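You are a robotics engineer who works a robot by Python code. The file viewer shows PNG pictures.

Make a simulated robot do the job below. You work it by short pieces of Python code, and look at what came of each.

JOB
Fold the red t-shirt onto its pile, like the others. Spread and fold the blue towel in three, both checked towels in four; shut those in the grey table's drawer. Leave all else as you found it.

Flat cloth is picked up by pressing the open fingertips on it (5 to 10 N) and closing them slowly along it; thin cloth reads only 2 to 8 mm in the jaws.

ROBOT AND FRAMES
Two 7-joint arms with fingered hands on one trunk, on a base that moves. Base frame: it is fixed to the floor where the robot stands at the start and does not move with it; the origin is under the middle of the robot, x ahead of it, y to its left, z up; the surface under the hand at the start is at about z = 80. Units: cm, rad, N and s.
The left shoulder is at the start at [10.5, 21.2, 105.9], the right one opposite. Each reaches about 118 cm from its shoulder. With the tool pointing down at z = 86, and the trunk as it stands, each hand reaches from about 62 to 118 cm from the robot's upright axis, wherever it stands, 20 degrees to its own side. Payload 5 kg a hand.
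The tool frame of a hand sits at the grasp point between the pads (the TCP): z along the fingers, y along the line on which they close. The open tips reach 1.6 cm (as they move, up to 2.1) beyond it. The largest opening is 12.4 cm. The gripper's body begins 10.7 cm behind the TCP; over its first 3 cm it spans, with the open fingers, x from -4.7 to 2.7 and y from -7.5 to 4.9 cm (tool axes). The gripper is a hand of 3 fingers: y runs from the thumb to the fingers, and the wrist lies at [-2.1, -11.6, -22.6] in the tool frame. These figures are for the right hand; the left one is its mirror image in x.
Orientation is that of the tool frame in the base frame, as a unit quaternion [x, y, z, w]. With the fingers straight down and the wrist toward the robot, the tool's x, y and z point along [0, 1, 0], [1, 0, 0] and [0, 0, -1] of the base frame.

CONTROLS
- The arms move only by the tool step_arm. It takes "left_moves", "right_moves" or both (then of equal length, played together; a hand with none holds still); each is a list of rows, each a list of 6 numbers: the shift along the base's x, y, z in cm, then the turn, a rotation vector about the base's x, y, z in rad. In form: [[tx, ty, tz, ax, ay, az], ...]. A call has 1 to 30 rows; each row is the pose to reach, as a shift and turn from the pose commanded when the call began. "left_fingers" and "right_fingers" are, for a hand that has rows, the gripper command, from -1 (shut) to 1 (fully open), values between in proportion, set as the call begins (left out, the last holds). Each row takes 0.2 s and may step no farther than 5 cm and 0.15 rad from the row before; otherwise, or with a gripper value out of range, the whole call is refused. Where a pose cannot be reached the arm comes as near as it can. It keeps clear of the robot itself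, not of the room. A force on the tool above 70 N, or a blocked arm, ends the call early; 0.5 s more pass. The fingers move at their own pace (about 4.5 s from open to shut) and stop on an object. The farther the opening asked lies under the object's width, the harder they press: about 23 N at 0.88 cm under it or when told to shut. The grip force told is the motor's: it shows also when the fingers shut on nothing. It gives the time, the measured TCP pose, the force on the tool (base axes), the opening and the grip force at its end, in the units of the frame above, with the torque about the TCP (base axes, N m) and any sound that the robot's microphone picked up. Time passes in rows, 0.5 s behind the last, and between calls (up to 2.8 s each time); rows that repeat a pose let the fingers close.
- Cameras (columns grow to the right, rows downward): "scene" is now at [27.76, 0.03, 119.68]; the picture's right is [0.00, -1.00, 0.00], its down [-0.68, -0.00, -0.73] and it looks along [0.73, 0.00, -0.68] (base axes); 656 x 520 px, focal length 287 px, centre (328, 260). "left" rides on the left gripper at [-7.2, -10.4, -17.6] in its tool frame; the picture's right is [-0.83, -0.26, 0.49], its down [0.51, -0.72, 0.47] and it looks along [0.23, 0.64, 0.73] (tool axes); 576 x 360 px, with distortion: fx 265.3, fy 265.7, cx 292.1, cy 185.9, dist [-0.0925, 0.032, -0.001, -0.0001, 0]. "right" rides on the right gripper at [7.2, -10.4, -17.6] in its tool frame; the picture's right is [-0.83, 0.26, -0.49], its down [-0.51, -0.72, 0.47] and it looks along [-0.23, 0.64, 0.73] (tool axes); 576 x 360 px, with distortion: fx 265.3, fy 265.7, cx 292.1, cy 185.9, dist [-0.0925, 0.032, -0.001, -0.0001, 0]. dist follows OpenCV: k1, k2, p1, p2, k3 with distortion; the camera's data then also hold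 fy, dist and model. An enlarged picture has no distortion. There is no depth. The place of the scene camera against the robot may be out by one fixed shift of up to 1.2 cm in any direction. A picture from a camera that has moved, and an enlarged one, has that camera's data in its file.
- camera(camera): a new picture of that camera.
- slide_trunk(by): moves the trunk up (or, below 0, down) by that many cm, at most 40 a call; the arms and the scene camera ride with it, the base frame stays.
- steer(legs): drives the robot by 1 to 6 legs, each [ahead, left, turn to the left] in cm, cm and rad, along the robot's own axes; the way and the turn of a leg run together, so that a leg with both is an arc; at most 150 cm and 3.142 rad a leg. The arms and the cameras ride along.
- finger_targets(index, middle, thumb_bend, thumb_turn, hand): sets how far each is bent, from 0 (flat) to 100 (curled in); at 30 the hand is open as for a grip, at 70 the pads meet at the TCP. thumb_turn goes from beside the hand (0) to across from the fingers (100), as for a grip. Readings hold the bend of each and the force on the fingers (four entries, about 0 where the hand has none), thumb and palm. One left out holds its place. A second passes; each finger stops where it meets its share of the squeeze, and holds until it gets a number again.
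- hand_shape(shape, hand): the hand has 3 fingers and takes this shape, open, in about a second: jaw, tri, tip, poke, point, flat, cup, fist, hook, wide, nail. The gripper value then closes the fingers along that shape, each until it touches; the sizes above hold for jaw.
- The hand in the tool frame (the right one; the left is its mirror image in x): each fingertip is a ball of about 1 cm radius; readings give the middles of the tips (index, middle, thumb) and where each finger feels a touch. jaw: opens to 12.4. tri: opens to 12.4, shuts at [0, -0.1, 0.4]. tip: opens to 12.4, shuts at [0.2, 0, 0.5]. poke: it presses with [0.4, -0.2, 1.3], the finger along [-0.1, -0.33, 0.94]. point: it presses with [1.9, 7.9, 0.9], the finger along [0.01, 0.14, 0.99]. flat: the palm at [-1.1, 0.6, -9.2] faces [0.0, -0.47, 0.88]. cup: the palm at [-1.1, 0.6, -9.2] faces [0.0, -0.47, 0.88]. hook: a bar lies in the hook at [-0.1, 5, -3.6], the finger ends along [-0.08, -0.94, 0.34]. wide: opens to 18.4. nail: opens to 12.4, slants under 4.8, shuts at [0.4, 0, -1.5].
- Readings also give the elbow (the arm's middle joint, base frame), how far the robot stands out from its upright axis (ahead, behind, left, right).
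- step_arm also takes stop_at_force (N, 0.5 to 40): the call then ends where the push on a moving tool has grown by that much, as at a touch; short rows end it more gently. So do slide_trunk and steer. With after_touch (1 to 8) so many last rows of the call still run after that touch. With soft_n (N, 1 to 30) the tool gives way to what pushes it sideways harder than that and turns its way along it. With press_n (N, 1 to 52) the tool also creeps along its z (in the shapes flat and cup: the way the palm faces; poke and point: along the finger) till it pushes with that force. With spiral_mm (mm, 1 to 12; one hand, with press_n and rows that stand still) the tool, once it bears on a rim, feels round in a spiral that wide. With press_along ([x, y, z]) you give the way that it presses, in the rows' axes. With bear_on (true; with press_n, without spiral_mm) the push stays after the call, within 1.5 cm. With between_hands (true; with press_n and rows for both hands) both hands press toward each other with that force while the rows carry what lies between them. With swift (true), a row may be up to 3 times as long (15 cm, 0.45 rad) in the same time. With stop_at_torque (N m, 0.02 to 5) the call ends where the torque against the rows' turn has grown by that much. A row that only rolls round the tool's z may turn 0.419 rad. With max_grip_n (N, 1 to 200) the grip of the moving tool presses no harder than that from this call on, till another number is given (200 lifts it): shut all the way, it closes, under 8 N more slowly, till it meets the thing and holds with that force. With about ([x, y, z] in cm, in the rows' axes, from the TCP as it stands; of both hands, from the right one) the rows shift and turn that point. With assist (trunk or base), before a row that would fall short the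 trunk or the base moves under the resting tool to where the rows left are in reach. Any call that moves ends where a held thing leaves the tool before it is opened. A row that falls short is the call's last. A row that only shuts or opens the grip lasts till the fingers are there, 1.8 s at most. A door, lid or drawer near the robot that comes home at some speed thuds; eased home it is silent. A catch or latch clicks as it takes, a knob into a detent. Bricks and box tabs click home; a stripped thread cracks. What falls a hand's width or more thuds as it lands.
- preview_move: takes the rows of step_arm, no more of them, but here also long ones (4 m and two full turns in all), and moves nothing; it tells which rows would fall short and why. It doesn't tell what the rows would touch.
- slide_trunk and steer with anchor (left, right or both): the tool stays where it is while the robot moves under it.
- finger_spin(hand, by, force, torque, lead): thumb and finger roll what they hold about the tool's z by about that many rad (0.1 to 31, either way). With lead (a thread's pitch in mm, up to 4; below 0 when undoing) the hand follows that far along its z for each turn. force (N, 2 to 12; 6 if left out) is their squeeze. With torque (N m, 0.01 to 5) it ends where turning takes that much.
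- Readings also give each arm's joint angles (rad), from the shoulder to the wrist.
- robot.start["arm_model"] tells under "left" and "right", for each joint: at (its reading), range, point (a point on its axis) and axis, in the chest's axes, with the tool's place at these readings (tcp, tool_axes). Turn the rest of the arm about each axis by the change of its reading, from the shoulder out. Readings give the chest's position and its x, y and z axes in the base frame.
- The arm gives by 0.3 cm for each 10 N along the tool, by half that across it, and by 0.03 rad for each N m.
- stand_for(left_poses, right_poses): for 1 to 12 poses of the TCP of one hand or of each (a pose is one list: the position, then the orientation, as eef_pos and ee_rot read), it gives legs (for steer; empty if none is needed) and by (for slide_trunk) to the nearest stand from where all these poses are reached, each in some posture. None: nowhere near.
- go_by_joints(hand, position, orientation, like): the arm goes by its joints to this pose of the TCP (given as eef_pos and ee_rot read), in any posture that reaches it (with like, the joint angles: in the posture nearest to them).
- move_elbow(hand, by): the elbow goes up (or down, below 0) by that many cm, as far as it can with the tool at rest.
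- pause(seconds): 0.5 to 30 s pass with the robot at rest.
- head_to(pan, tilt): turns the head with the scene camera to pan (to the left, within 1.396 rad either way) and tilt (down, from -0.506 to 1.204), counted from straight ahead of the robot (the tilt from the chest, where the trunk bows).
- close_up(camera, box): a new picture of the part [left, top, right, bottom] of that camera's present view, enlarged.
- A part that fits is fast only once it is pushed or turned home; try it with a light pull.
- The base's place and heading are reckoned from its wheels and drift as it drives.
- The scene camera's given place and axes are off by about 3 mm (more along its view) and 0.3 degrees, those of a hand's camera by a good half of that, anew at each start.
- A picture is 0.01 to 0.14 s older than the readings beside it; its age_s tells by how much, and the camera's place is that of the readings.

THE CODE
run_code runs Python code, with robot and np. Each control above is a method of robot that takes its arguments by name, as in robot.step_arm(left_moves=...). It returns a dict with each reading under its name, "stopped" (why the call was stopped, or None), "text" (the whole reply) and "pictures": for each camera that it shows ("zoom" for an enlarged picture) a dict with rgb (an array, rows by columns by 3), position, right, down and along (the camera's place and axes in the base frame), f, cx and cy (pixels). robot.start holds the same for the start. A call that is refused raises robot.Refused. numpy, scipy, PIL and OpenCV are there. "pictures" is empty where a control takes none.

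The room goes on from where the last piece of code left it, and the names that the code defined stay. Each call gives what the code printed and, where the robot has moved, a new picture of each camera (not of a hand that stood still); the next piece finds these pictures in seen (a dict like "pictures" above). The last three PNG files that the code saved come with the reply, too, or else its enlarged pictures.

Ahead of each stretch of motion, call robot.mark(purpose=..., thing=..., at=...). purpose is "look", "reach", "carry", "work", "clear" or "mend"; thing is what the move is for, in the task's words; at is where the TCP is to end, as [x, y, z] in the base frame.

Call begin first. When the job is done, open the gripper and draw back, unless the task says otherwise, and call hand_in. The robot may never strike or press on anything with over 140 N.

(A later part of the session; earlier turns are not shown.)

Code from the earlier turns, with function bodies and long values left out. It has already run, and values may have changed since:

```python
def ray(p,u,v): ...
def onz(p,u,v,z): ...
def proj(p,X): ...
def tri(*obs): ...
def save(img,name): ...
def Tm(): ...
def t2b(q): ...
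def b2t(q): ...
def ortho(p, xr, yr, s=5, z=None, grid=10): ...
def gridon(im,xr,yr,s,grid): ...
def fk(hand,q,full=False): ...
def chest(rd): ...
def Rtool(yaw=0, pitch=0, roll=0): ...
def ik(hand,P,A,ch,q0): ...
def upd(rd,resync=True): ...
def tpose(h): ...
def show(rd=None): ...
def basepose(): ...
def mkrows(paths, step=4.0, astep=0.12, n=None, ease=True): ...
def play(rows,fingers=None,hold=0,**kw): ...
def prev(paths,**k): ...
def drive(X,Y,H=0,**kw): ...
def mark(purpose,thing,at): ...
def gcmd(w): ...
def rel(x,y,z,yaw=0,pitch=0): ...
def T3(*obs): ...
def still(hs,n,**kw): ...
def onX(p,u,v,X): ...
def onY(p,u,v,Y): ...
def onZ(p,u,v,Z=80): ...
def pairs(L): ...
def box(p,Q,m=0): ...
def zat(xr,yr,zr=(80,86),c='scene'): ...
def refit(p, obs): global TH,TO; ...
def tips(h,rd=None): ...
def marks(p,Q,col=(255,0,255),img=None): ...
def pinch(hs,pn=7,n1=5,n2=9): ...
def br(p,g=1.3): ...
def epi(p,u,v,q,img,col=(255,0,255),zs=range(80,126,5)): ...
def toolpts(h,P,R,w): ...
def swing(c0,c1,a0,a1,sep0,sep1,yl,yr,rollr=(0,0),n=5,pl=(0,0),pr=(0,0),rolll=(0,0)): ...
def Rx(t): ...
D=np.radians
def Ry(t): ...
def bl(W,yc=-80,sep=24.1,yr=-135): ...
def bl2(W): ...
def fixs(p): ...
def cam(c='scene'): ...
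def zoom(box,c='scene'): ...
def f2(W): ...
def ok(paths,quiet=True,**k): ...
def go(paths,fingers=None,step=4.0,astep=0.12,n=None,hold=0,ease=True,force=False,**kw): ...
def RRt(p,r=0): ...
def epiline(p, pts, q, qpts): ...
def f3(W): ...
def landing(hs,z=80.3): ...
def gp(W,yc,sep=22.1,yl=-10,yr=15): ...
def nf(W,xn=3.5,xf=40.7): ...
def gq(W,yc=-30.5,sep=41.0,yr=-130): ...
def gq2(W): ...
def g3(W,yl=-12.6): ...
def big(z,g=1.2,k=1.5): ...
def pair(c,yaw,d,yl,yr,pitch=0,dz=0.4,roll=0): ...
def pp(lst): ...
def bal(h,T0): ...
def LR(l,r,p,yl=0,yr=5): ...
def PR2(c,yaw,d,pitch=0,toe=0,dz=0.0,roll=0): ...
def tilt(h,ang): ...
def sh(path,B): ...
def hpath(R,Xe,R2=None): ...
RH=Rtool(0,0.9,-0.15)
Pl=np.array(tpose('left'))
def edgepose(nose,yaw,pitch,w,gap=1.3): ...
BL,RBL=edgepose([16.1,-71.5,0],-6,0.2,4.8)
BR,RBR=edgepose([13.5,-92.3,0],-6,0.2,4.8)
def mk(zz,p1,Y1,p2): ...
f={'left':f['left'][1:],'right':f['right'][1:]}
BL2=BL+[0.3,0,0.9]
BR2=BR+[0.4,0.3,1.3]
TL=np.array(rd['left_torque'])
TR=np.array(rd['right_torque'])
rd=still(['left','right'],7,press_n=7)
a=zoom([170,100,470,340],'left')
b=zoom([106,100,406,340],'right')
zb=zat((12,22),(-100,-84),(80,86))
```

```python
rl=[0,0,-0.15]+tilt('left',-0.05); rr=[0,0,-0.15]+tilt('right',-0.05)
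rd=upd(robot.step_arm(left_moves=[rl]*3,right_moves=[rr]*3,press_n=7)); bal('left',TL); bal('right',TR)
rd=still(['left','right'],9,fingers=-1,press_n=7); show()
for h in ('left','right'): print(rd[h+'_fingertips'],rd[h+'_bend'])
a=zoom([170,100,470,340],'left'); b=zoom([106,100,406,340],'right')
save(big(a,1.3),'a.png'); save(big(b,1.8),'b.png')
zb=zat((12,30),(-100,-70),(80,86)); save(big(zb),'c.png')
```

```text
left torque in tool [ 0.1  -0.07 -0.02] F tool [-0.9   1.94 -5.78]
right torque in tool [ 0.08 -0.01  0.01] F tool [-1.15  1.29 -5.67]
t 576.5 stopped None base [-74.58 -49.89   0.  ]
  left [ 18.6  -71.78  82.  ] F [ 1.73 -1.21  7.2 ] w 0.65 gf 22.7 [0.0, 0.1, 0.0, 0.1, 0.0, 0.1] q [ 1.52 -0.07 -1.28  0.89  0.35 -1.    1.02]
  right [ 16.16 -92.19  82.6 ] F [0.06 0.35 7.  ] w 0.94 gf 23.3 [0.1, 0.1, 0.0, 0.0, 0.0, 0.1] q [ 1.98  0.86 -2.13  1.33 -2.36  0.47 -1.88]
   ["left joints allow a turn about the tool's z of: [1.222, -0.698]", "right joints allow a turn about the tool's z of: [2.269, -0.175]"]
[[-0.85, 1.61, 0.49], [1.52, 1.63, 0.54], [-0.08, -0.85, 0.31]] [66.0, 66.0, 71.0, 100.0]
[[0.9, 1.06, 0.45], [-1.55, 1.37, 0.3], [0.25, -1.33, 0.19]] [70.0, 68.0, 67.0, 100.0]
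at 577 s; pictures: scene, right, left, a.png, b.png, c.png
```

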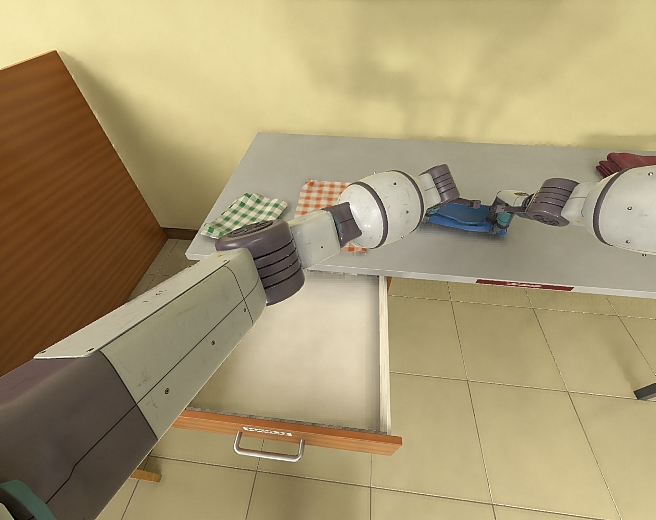

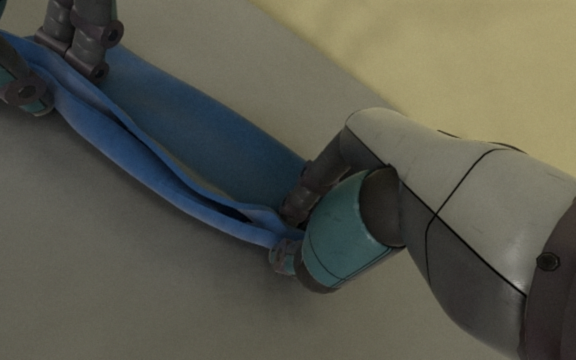

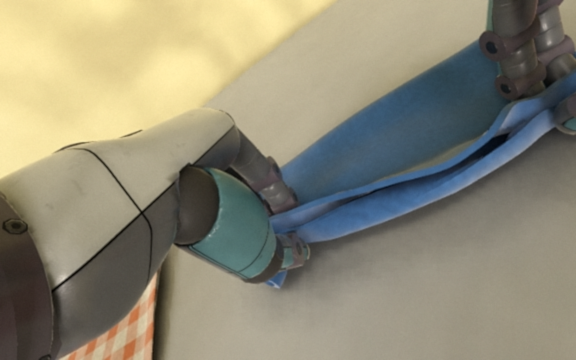

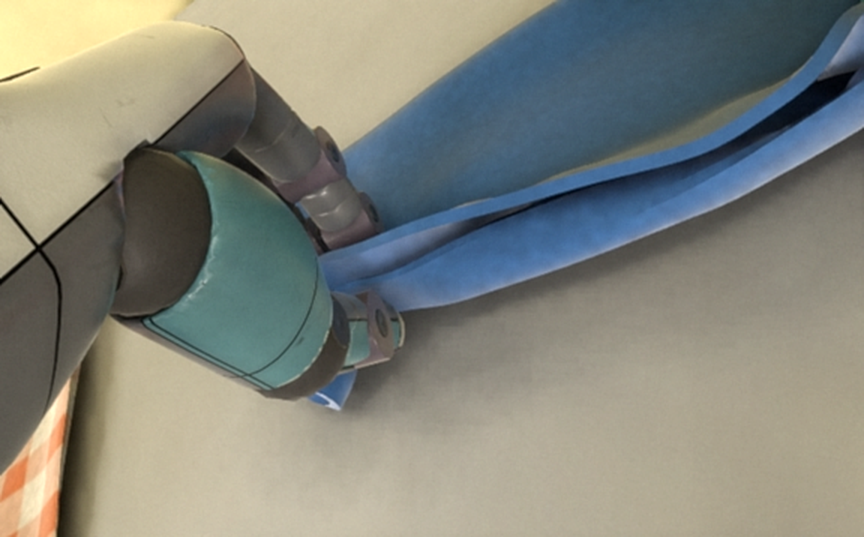

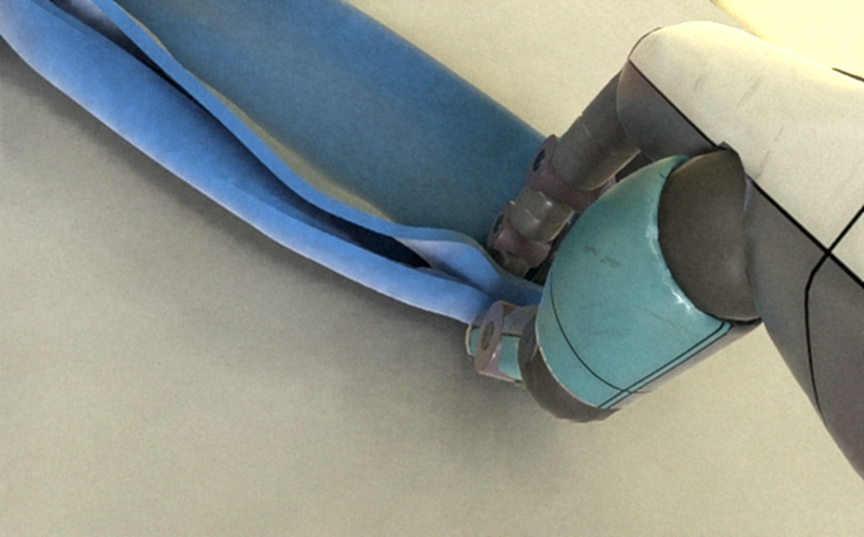

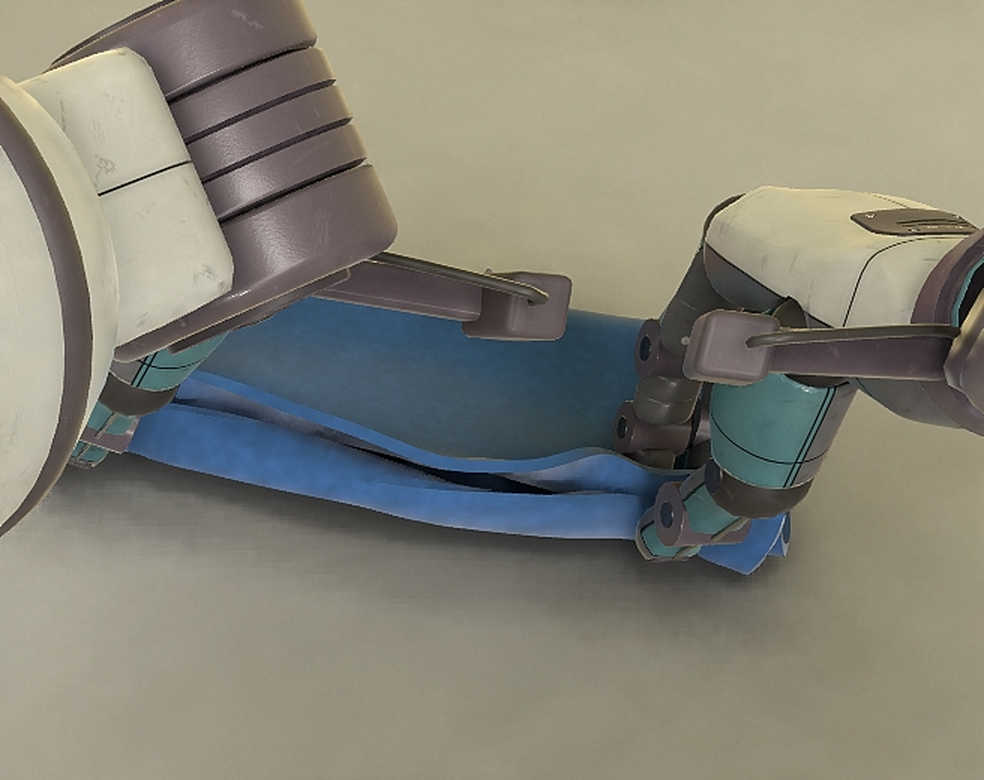

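```python
mark('carry','blue towel',[-12,-33,69])
w=[PR2([17.4,-82,86],-6.5,20.6,0.17,dz=.5),PR2([15,-78,96],-5,20.6,0.3,dz=.5),PR2([6,-64,97],-3,20.6,0.4,dz=.5)]
rd=go(pp(w),step=2.8); show()
zb=zat((0,16),(-82,-46),(82,102)); save(big(zb),'c.png')
```

```text
t 579.7 stopped None base [-74.58 -49.89   0.  ]
  left [  6.51 -53.72  96.49] F [ 0.24 -1.31 -0.3 ] w 0.6 gf 23.2 [0.1, 0.0, 0.0, 0.1, 0.0, 0.0] q [ 1.56  0.5  -1.36  1.84  0.23 -1.33  1.31]
  right [  5.48 -74.41  97.01] F [-0.97  0.23  0.  ] w 0.6 gf 23.1 [0.0, 0.0, 0.0, 0.0, 0.0, 0.0] q [ 2.06  0.97 -1.98  1.99 -2.82  0.99 -1.5 ]
   ["left joints allow a turn about the tool's z of: [4.189, -1.047]", "right joints allow a turn about the tool's z of: [5.934, -0.873]"]
at 580 s; pictures: scene, right, left, c.png
```

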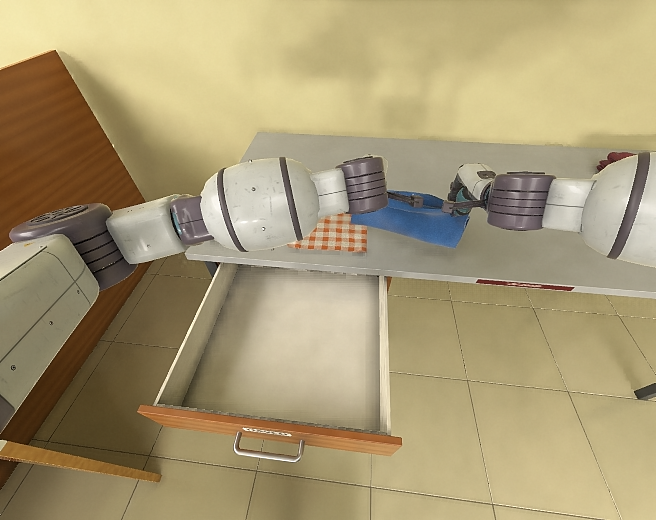

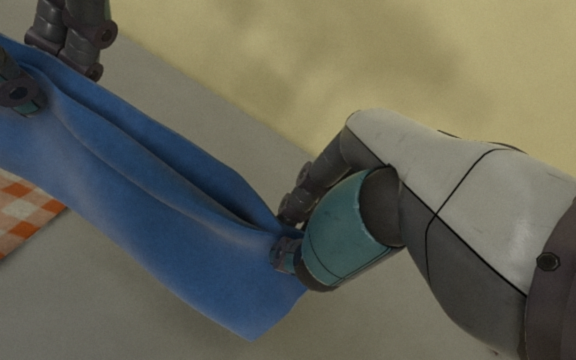

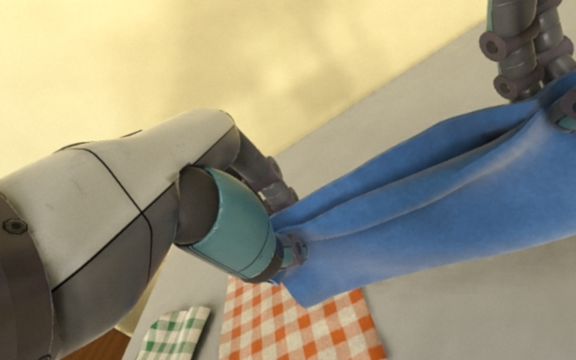

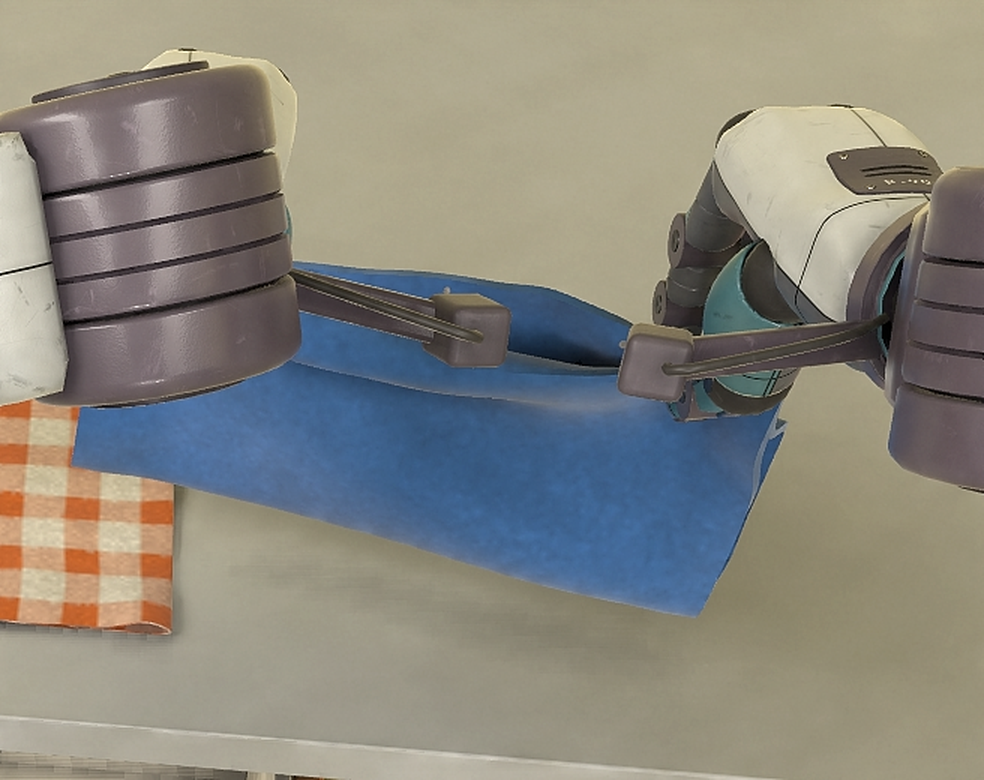

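```python
pl=cam('left'); pr=cam('right'); zb=zat((0,16),(-82,-46),(82,102))
print('BR',T3((zb,698/1.5,616/1.5),(pr,251,342)))
print('BL',T3((zb,73/1.5,465/1.5),(pl,303,308)))
Yc=-42.3
w=[PR2([-3,-50,96],-1,20.6,0.45,dz=.5),PR2([-7.5,Yc,88],0,20.6,0.5,dz=.5),PR2([-7.5,Yc,78],0,20.6,0.5,dz=.5),PR2([-10,Yc,72.5],0,20.6,0.5,dz=.5),PR2([-14,Yc,68.8],0,20.6,0.5,dz=.5)]
print(ok(pp(w)))
save(big(pl,1.1),'a.png'); save(big(pr,1.7),'b.png'); save(big(zb),'c.png')
```

```text
BR (array([  4.82, -78.88,  82.29]), array([0.12, 0.12]))
BL (array([  8.84, -48.59,  85.86]), array([0.14, 0.14]))
14 rows; right hand would fall short: row 3, 4, 5, 6, 8, 9, 10, 11, 12, 13, 14 (row 3: joint 5 at its end (1 is at the shoulder); short by 3.1 cm and 0.017 rad; another posture of the arm reaches the last pose; with assist the robot looks for a place from which the rows are in reach)
False
at 582 s; pictures: scene, a.png, b.png, c.png
```

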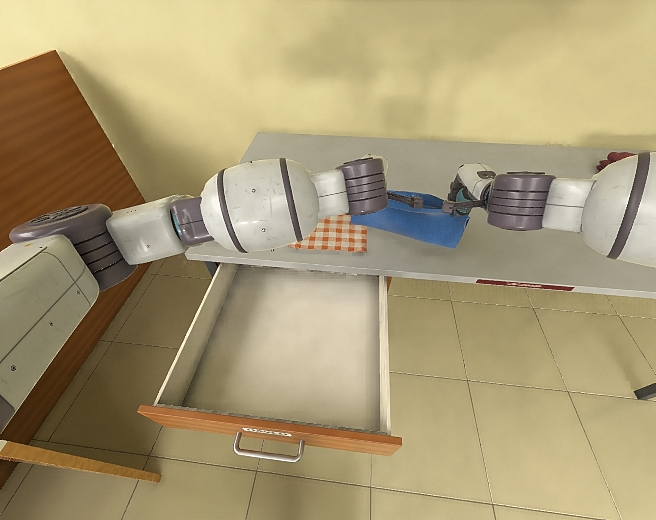

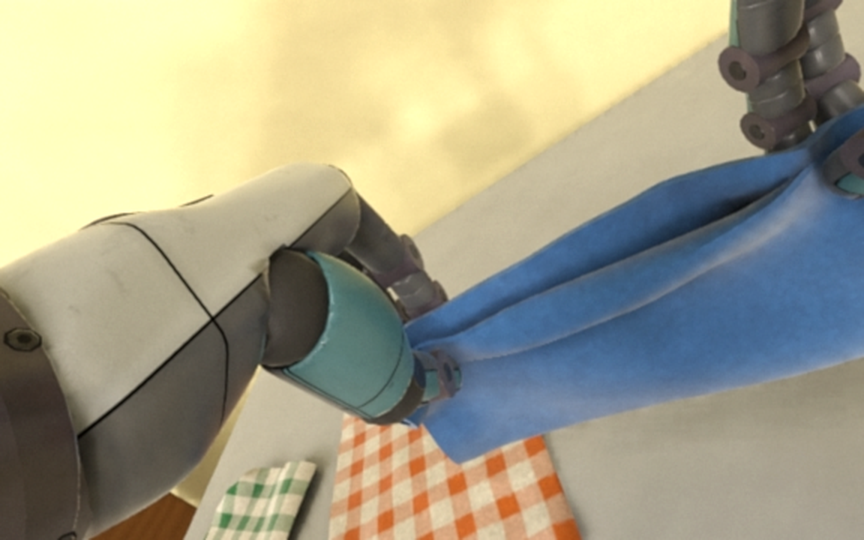

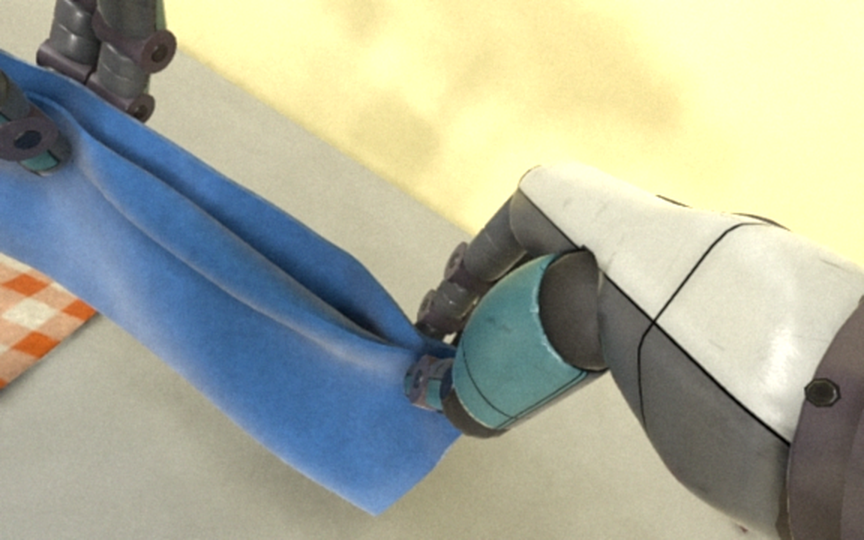

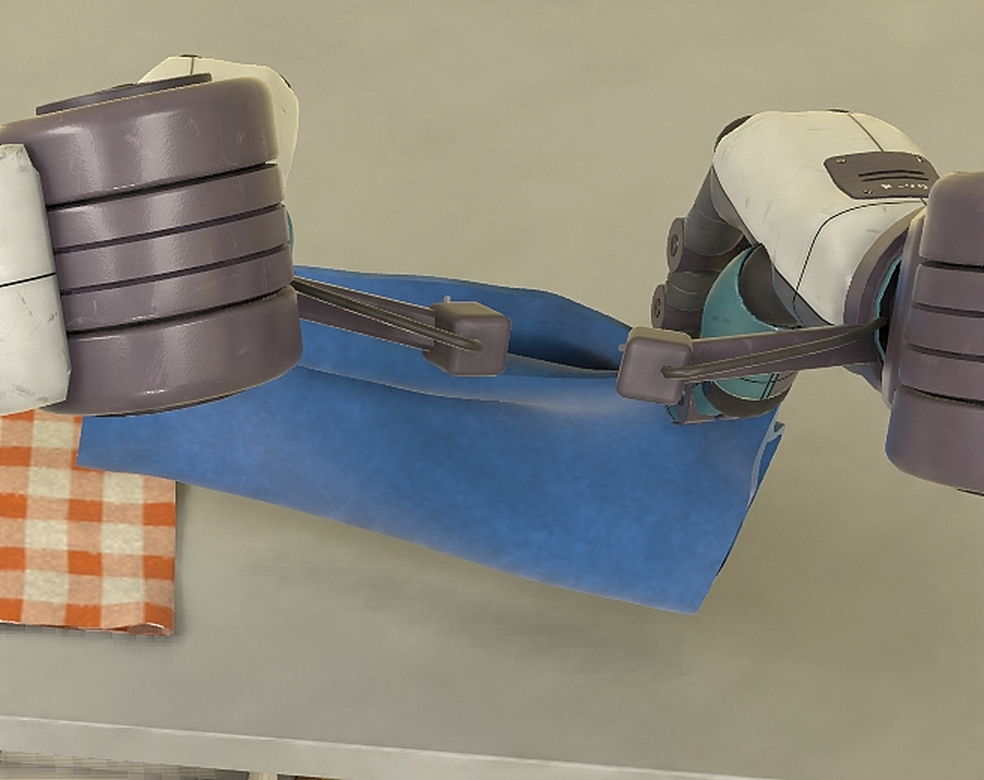

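```python
for j in robot.start['arm_model']['right']['joints'] if isinstance(robot.start['arm_model']['right'],dict) and 'joints' in robot.start['arm_model']['right'] else []:
    print(j['range'])
cs=[([-3,-50,96]),([-8.5,Yc,88]),([-8.5,Yc,79]),([-11,Yc,73]),([-14.5,Yc,68.8])]
def mkb(pr_,yr,rr_,pl_=0.5):
    L=[];R_=[]
    for c in cs:
        c=np.array(c,float)
        L.append((c+[0,10.3,0],Rtool(0,pl_,0))); R_.append((c+[0,-10.3,.5],Rtool(D(yr),pr_,rr_)))
    return {'left':L,'right':R_}
for pr_ in (0.15,0.25,0.35,0.45):
    print(pr_,[(yr,rr_) for yr in (-10,0,10,20) for rr_ in (-0.1,0,0.15,0.3) if ok(mkb(pr_,yr,rr_),quiet=True)])
```

```text
); short by 2.9 cm and 0.0 rad; another posture of the arm reaches the last pose; with assist the robot looks for a place from which the rows are in reach)
14 rows; right hand would fall short: row 9, 10, 11, 12, 13, 14 (row 9: joint 5 at its end (1 is at the shoulder); short by 2.4 cm and 0.0 rad; another posture of the arm reaches the last pose; with assist the robot looks for a place from which the rows are in reach)
15 rows; right hand would fall short: row 10, 11, 12, 13, 14, 15 (row 10: joint 5 at its end (1 is at the shoulder); short by 2.4 cm and 0.0 rad; another posture of the arm reaches the last pose; with assist the robot looks for a place from which the rows are in reach)
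15 rows; right hand would fall short: row 15 (row 15: joint 5, 7 at its end (1 is at the shoulder); short by 1.8 cm and 0.0 rad; another posture of the arm reaches the last pose; with assist the robot looks for a place from which the rows are in reach)
0.25 [(-10, -0.1), (-10, 0), (0, -0.1), (10, 0.3), (20, 0.3)]
14 rows; right hand would fall short: row 11, 12, 13, 14 (row 11: joint 3, 5 at its end (1 is at the shoulder); short by 3.0 cm and 0.017 rad; another posture of the arm reaches the last pose; with assist the robot looks for a place from which the rows are in reach)
14 rows; right hand would fall short: row 4, 5, 6, 7, 8, 9, 10, 11, 12, 13, 14 (row 4: joint 5 at its end (1 is at the shoulder); short by 0.8 cm and 0.017 rad; another posture of the arm reaches the last pose; with assist the robot looks for a place from which the rows are in reach)
14 rows; right hand would fall short: row 13, 14 (row 13: joint 3, 5 at its end (1 is at the shoulder); short by 2.1 cm and 0.017 rad; another posture of the arm reaches the last pose; with assist the robot looks for a place from which the rows are in reach)
14 rows; right hand would fall short: row 11, 12, 13, 14 (row 11: joint 3, 5 at its end (1 is at the shoulder); short by 3.1 cm and 0.017 rad; another posture of the arm reaches the last pose; with assist the robot looks for a place from which the rows are in reach)
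14 rows; right hand would fall short: row 6, 7, 8, 9, 10, 11, 12, 13, 14 (row 6: joint 5 at its end (1 is at the shoulder); short by 2.2 cm and 0.0 rad; another posture of the arm reaches the last pose; with assist the robot looks for a place from which the rows are in reach)
14 rows; right hand would fall short: row 6, 7, 8, 9, 10, 11, 12, 13, 14 (row 6: joint 5 at its end (1 is at the shoulder); short by 1.6 cm and 0.0 rad; another posture of the arm reaches the last pose; with assist the robot looks for a place from which the rows are in reach)
14 rows; right hand would fall short: row 9, 10, 11, 12, 13, 14 (row 9: joint 3, 5 at its end (1 is at the shoulder); short by 1.1 cm and 0.017 rad; another posture of the arm reaches the last pose; with assist the robot looks for a place from which the rows are in reach)
14 rows; right hand would fall short: row 7, 8, 9, 10, 11, 12, 13, 14 (row 7: joint 5 at its end (1 is at the shoulder); short by 2.2 cm and 0.017 rad; another posture of the arm reaches the last pose; with assist the robot looks for a place from which the rows are in reach)
14 rows; right hand would fall short: row 7, 8, 9, 10, 11, 12, 13, 14 (row 7: joint 5 at its end (1 is at the shoulder); short by 2.6 cm and 0.0 rad; another posture of the arm reaches the last pose; with assist the robot looks for a place from which the rows are in reach)
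14 rows; right hand would fall short: row 7, 8, 9, 10, 11, 12, 13, 14 (row 7: joint 5 at its end (1 is at the shoulder); short by 3.6 cm and 0.0 rad; another posture of the arm reaches the last pose; with assist the robot looks for a place from which the rows are in reach)
14 rows; right hand would fall short: row 7, 8, 9, 10, 11, 12, 13, 14 (row 7: joint 5 at its end (1 is at the shoulder); short by 0.4 cm and 0.0 rad; another posture of the arm reaches the last pose; with assist the robot looks for a place from which the rows are in reach)
15 rows; right hand would fall short: row 15 (row 15: joint 5, 7 at its end (1 is at the shoulder); short by 1.8 cm and 0.017 rad; another posture of the arm reaches the last pose; with assist the robot looks for a place from which the rows are in reach)
0.35 [(-10, -0.1), (-10, 0), (10, 0.3), (20, 0.3)]
14 rows; right hand would fall short: row 13, 14 (row 13: joint 3, 5 at its end (1 is at the shoulder); short by 1.1 cm and 0.017 rad; another posture of the arm reaches the last pose; with assist the robot looks for a place from which the rows are in reach)
14 rows; right hand would fall short: row 2, 3, 4, 5, 6, 7, 8, 9, 10, 11, 12, 13, 14 (row 2: joint 5 at its end (1 is at the shoulder); short by 1.5 cm and 0.017 rad; another posture of the arm reaches the last pose; with assist the robot looks for a place from which the rows are in reach)
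14 rows; right hand would fall short: row 2, 3, 4, 5, 6, 7, 8, 9, 10, 11, 12, 13, 14 (row 2: joint 5 at its end (1 is at the shoulder); short by 1.9 cm and 0.052 rad; another posture of the arm reaches the last pose; with assist the robot looks for a place from which the rows are in reach)
14 rows; right hand would fall short: row 11, 12, 13, 14 (row 11: joint 3, 5 at its end (1 is at the shoulder); short by 1.1 cm and 0.017 rad; another posture of the arm reaches the last pose; with assist the robot looks for a place from which the rows are in reach)
14 rows; right hand would fall short: row 2, 3, 4, 5, 6, 7, 8, 9, 10, 11, 12, 13, 14 (row 2: joint 5 at its end (1 is at the shoulder); short by 1.0 cm and 0.017 rad; another posture of the arm reaches the last pose; with assist the robot looks for a place from which the rows are in reach)
14 rows; right hand would fall short: row 2, 3, 4, 5, 6, 7, 8, 9, 10, 11, 12, 13, 14 (row 2: joint 5 at its end (1 is at the shoulder); short by 0.5 cm and 0.017 rad; another posture of the arm reaches the last pose; with assist the robot looks for a place from which the rows are in reach)
14 rows; right hand would fall short: row 5, 6, 7, 8, 9, 10, 11, 12, 13, 14 (row 5: joint 5 at its end (1 is at the shoulder); short by 3.0 cm and 0.017 rad; another posture of the arm reaches the last pose; with assist the robot looks for a place from which the rows are in reach)
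14 rows; right hand would fall short: row 3, 4, 5, 6, 7, 8, 9, 10, 11, 12, 13, 14 (row 3: joint 5 at its end (1 is at the shoulder); short by 4.0 cm and 0.07 rad; another posture of the arm reaches the last pose; with assist the robot looks for a place from which the rows are in reach)
14 rows; right hand would fall short: row 3, 4, 5, 6, 7, 8, 9, 10, 11, 12, 13, 14 (row 3: joint 5 at its end (1 is at the shoulder); short by 3.4 cm and 0.052 rad; another posture of the arm reaches the last pose; with assist the robot looks for a place from which the rows are in reach)
14 rows; right hand would fall short: row 6, 7, 8, 9, 10, 11, 12, 13, 14 (row 6: joint 5 at its end (1 is at the shoulder); short by 3.6 cm and 0.0 rad; another posture of the arm reaches the last pose; with assist the robot looks for a place from which the rows are in reach)
14 rows; right hand would fall short: row 4, 5, 6, 7, 8, 9, 10, 11, 12, 13, 14 (row 4: joint 5 at its end (1 is at the shoulder); short by 1.4 cm and 0.017 rad; another posture of the arm reaches the last pose; with assist the robot looks for a place from which the rows are in reach)
14 rows; right hand would fall short: row 6, 7, 8, 9, 10, 11, 12, 13, 14 (row 6: joint 5 at its end (1 is at the shoulder); short by 1.4 cm and 0.0 rad; another posture of the arm reaches the last pose; with assist the robot looks for a place from which the rows are in reach)
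15 rows; right hand would fall short: row 15 (row 15: joint 5, 7 at its end (1 is at the shoulder); short by 1.9 cm and 0.017 rad; another posture of the arm reaches the last pose; with assist the robot looks for a place from which the rows are in reach)
0.45 [(-10, -0.1), (10, 0.3), (20, 0.3)]
at 582 s; pictures: scene
```

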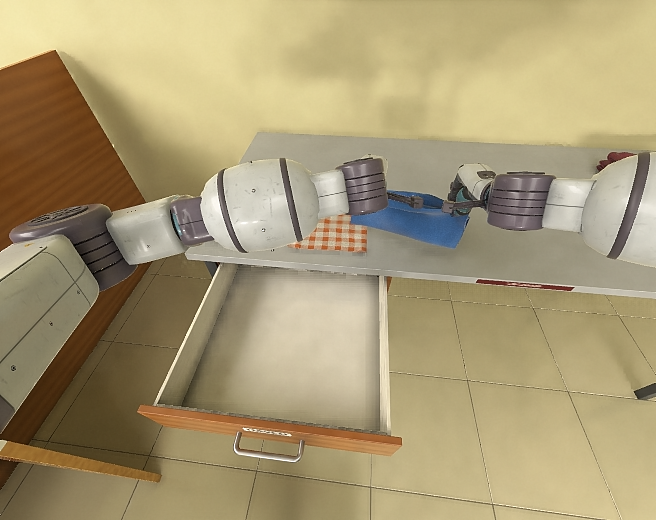

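```python
import io,contextlib
def okq(p,**k):
    with contextlib.redirect_stdout(io.StringIO()): return ok(p,**k)
def mkb2(cs,pr_,yr,rr_,pl_=0.45,yl=-8):
    L=[];R_=[]
    for c in cs:
        c=np.array(c,float)
        L.append((c+[0,10.3,0],Rtool(D(yl),pl_,0))); R_.append((c+[0,-10.3,.6],Rtool(D(yr),pr_,rr_)))
    return {'left':L,'right':R_}
cs=[[-3.5,-52,97],[-8.8,Yc,92],[-8.8,Yc,81],[-11.3,Yc,75.5],[-13,Yc,68.8]]
print([(p_,y_,okq(mkb2(cs,p_,y_,-0.04),step=2.6)) for p_ in (0.25,0.3,0.35,0.4) for y_ in (-10,-14)])
```

```text
[(0.25, -10, True), (0.25, -14, True), (0.3, -10, True), (0.3, -14, True), (0.35, -10, True), (0.35, -14, True), (0.4, -10, True), (0.4, -14, True)]
at 582 s; pictures: scene
```

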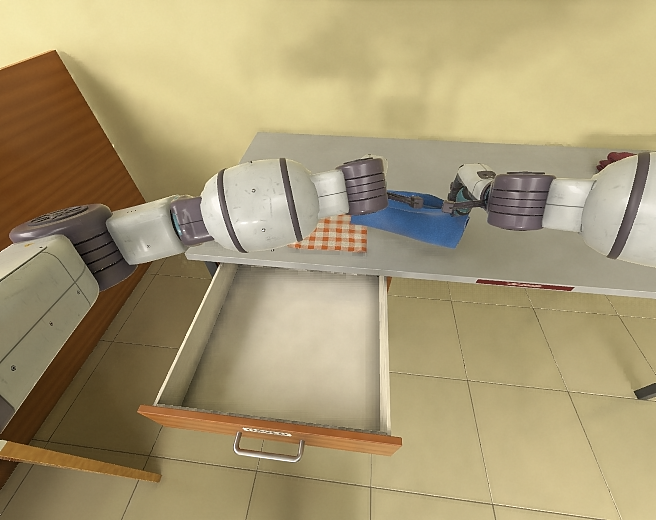

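```python
rd=go(mkb2(cs[:3],0.35,-12,-0.04),step=3.0); show()
zb=zat((-16,0),(-62,-24),(64,84)); save(big(zb),'c.png')
```

```text
t 585.2 stopped None base [-74.59 -49.88   0.  ]
  left [ -8.76 -32.05  80.44] F [-0.07 -1.34  0.  ] w 0.6 gf 22.8 [0.0, 0.0, 0.0, 0.0, 0.0, 0.0] q [ 1.2   1.03 -1.43  2.13 -0.2  -0.96  1.52]
  right [ -8.78 -52.71  81.13] F [-0.78  0.53  0.1 ] w 0.41 gf 23.1 [0.1, 0.1, 0.1, 0.1, 0.0, 0.1] q [ 1.85  0.44 -2.12  2.03 -2.86  1.62 -1.01]
   ["left joints allow a turn about the tool's z of: [1.396, -0.698]", "right joints allow a turn about the tool's z of: [5.236, -0.349]"]
at 586 s; pictures: scene, right, left, c.png
```

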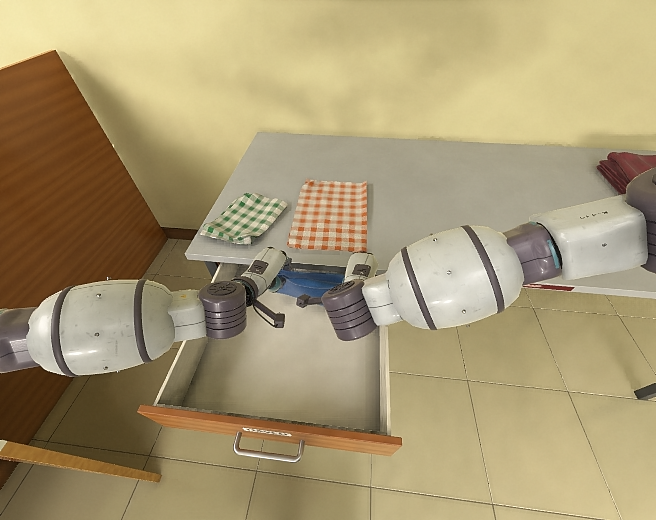

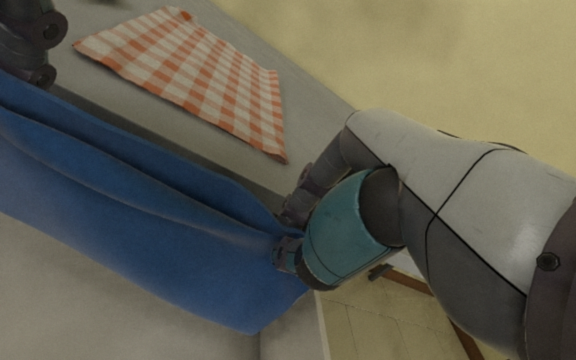

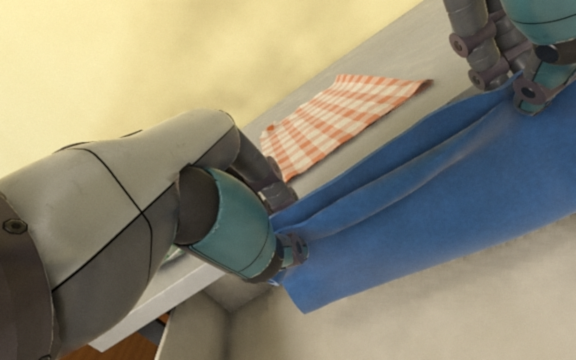

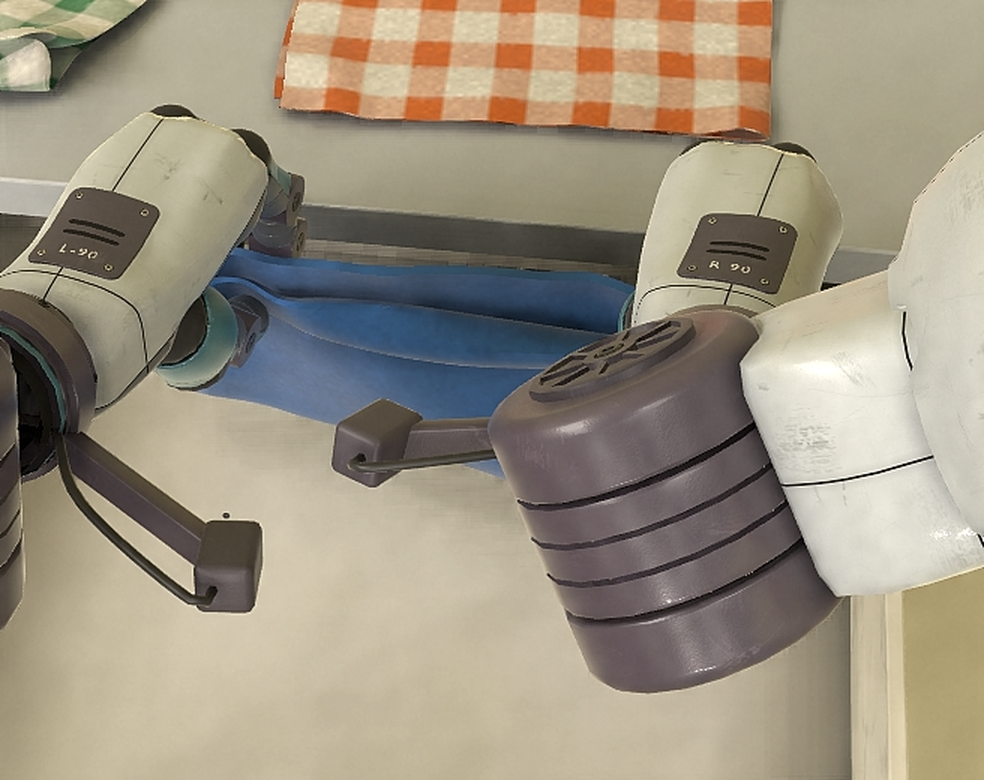

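```python
pl=cam('left'); pr=cam('right')
print('back-left floor corner',onZ(pl,229,318,65),'right floor line',onZ(pr,258,350,65))
pth=mkb2([[-11.5,Yc,76],[-13.5,Yc,69]],0.3,-14,-0.05)
rd=go(pth,step=1.8); show()
zb=zat((-22,4),(-62,-24),(64,76)); save(big(zb),'c.png')
save(big(cam('left'),1.2),'a.png'); save(big(cam('right'),1.9),'b.png')
```

```text
back-left floor corner [  5.79 -11.49  65.  ] right floor line [-11.08 -59.09  65.  ]
t 588.3 stopped None base [-74.59 -49.89   0.  ]
  left [-13.54 -32.05  68.6 ] F [-0.04 -1.65  2.1 ] w 0.6 gf 23.2 [0.0, 0.1, 0.1, 0.0, 0.0, 0.0] q [ 1.01  0.97 -1.47  1.99 -0.5  -0.92  1.71]
  right [-13.51 -52.62  69.19] F [-0.08  0.18  2.5 ] w 0.41 gf 23.2 [0.0, 0.0, 0.0, 0.1, 0.1, 0.0] q [ 1.77  0.31 -2.3   1.91 -2.86  1.59 -0.78]
   ["left joints allow a turn about the tool's z of: [4.363, -0.698]", "right joints allow a turn about the tool's z of: [5.061, -0.175]"]
at 588 s; pictures: scene, right, left, c.png, a.png, b.png
```

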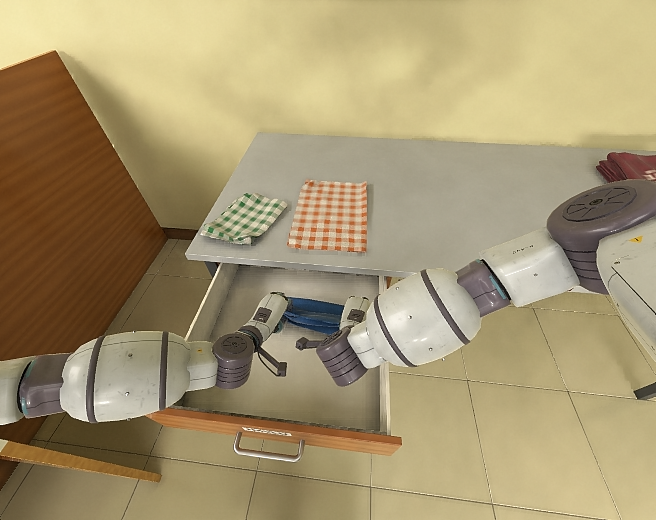

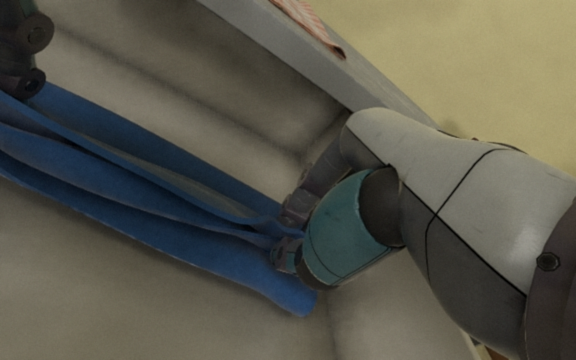

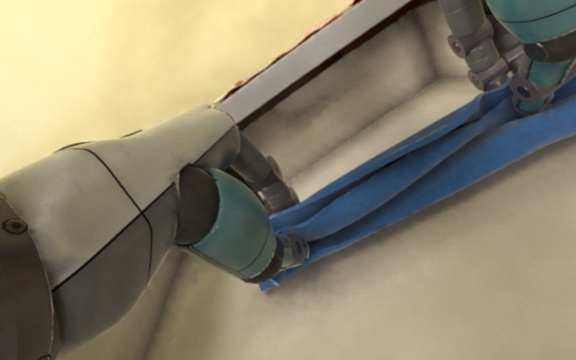

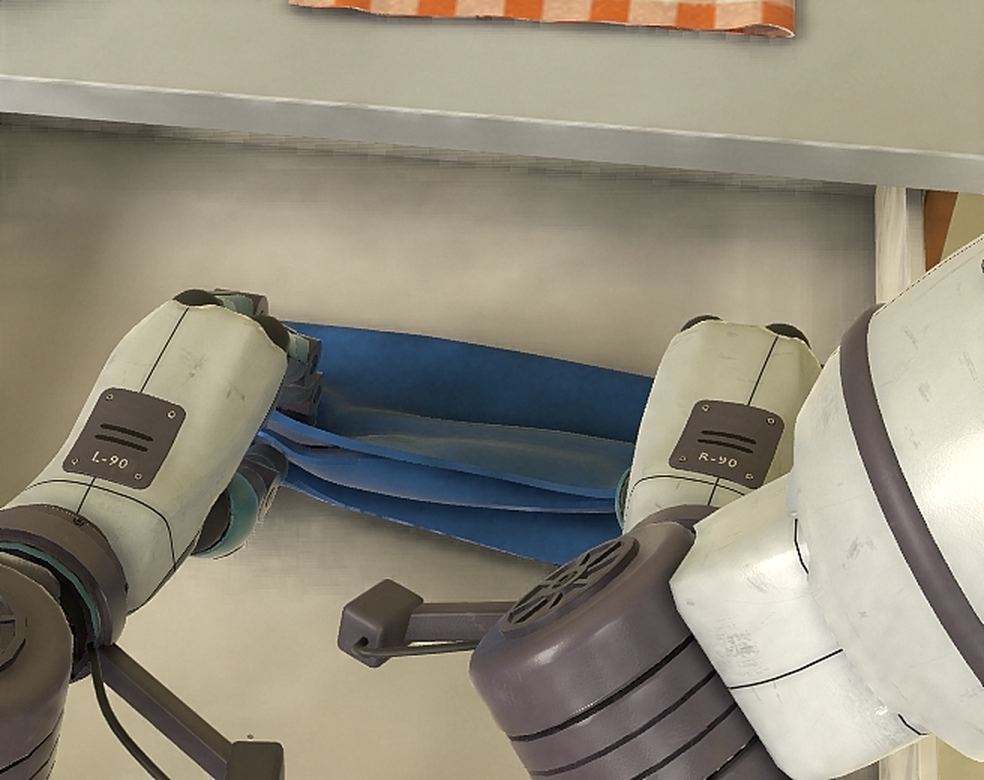

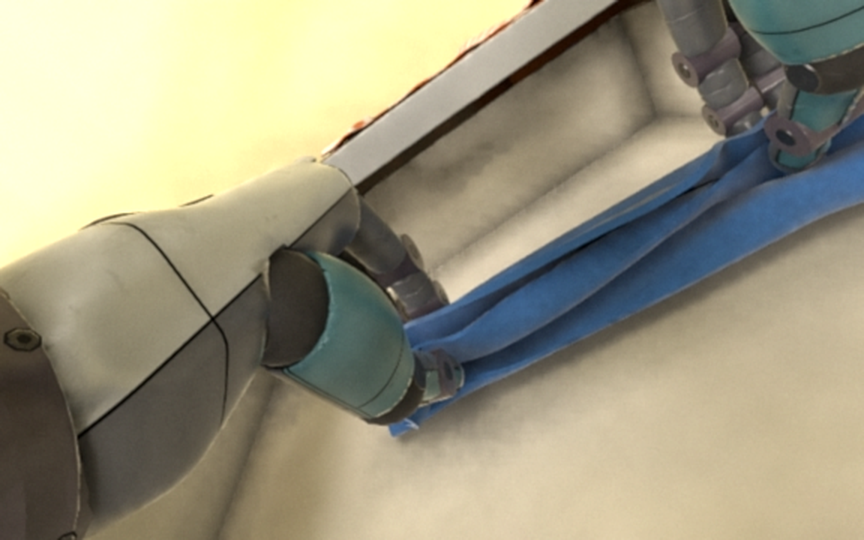

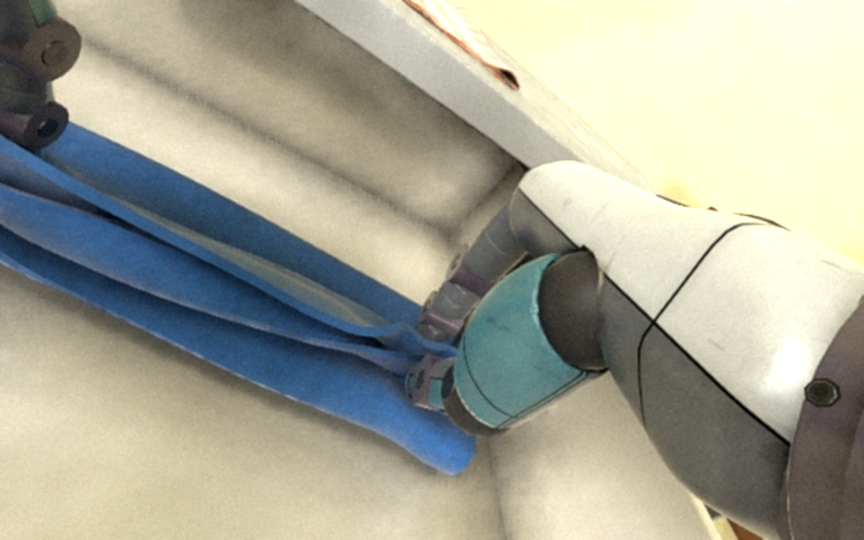

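```python
mark('mend','blue towel',[-21,-33,69])
Yc=-42.8
pth=mkb2([[-16,Yc,70.5],[-21.5,Yc,69.2]],0.28,-15,-0.05)
print(okq(pth,step=1.6))
rd=go(pth,step=1.6); show()
zb=zat((-28,0),(-62,-24),(64,76)); save(big(zb),'c.png')
save(big(cam('left'),1.2),'a.png'); save(big(cam('right'),1.9),'b.png')
```

```text
True
t 590.1 stopped None base [-74.59 -49.88   0.  ]
  left [-21.47 -32.48  68.7 ] F [ 0.36 -1.59  0.4 ] w 0.6 gf 23.0 [0.0, 0.0, 0.0, 0.0, 0.1, 0.0] q [ 0.93  1.02 -1.51  2.12 -0.61 -1.02  1.74]
  right [-21.47 -53.2   69.36] F [-0.44  1.01  0.4 ] w 0.38 gf 23.4 [0.1, 0.0, 0.0, 0.1, 0.0, 0.0] q [ 1.74  0.29 -2.34  2.05 -2.86  1.74 -0.69]
   ["left joints allow a turn about the tool's z of: [1.745, -0.698]", "right joints allow a turn about the tool's z of: [5.061, -0.175]"]
at 590 s; pictures: scene, right, left, c.png, a.png, b.png
```

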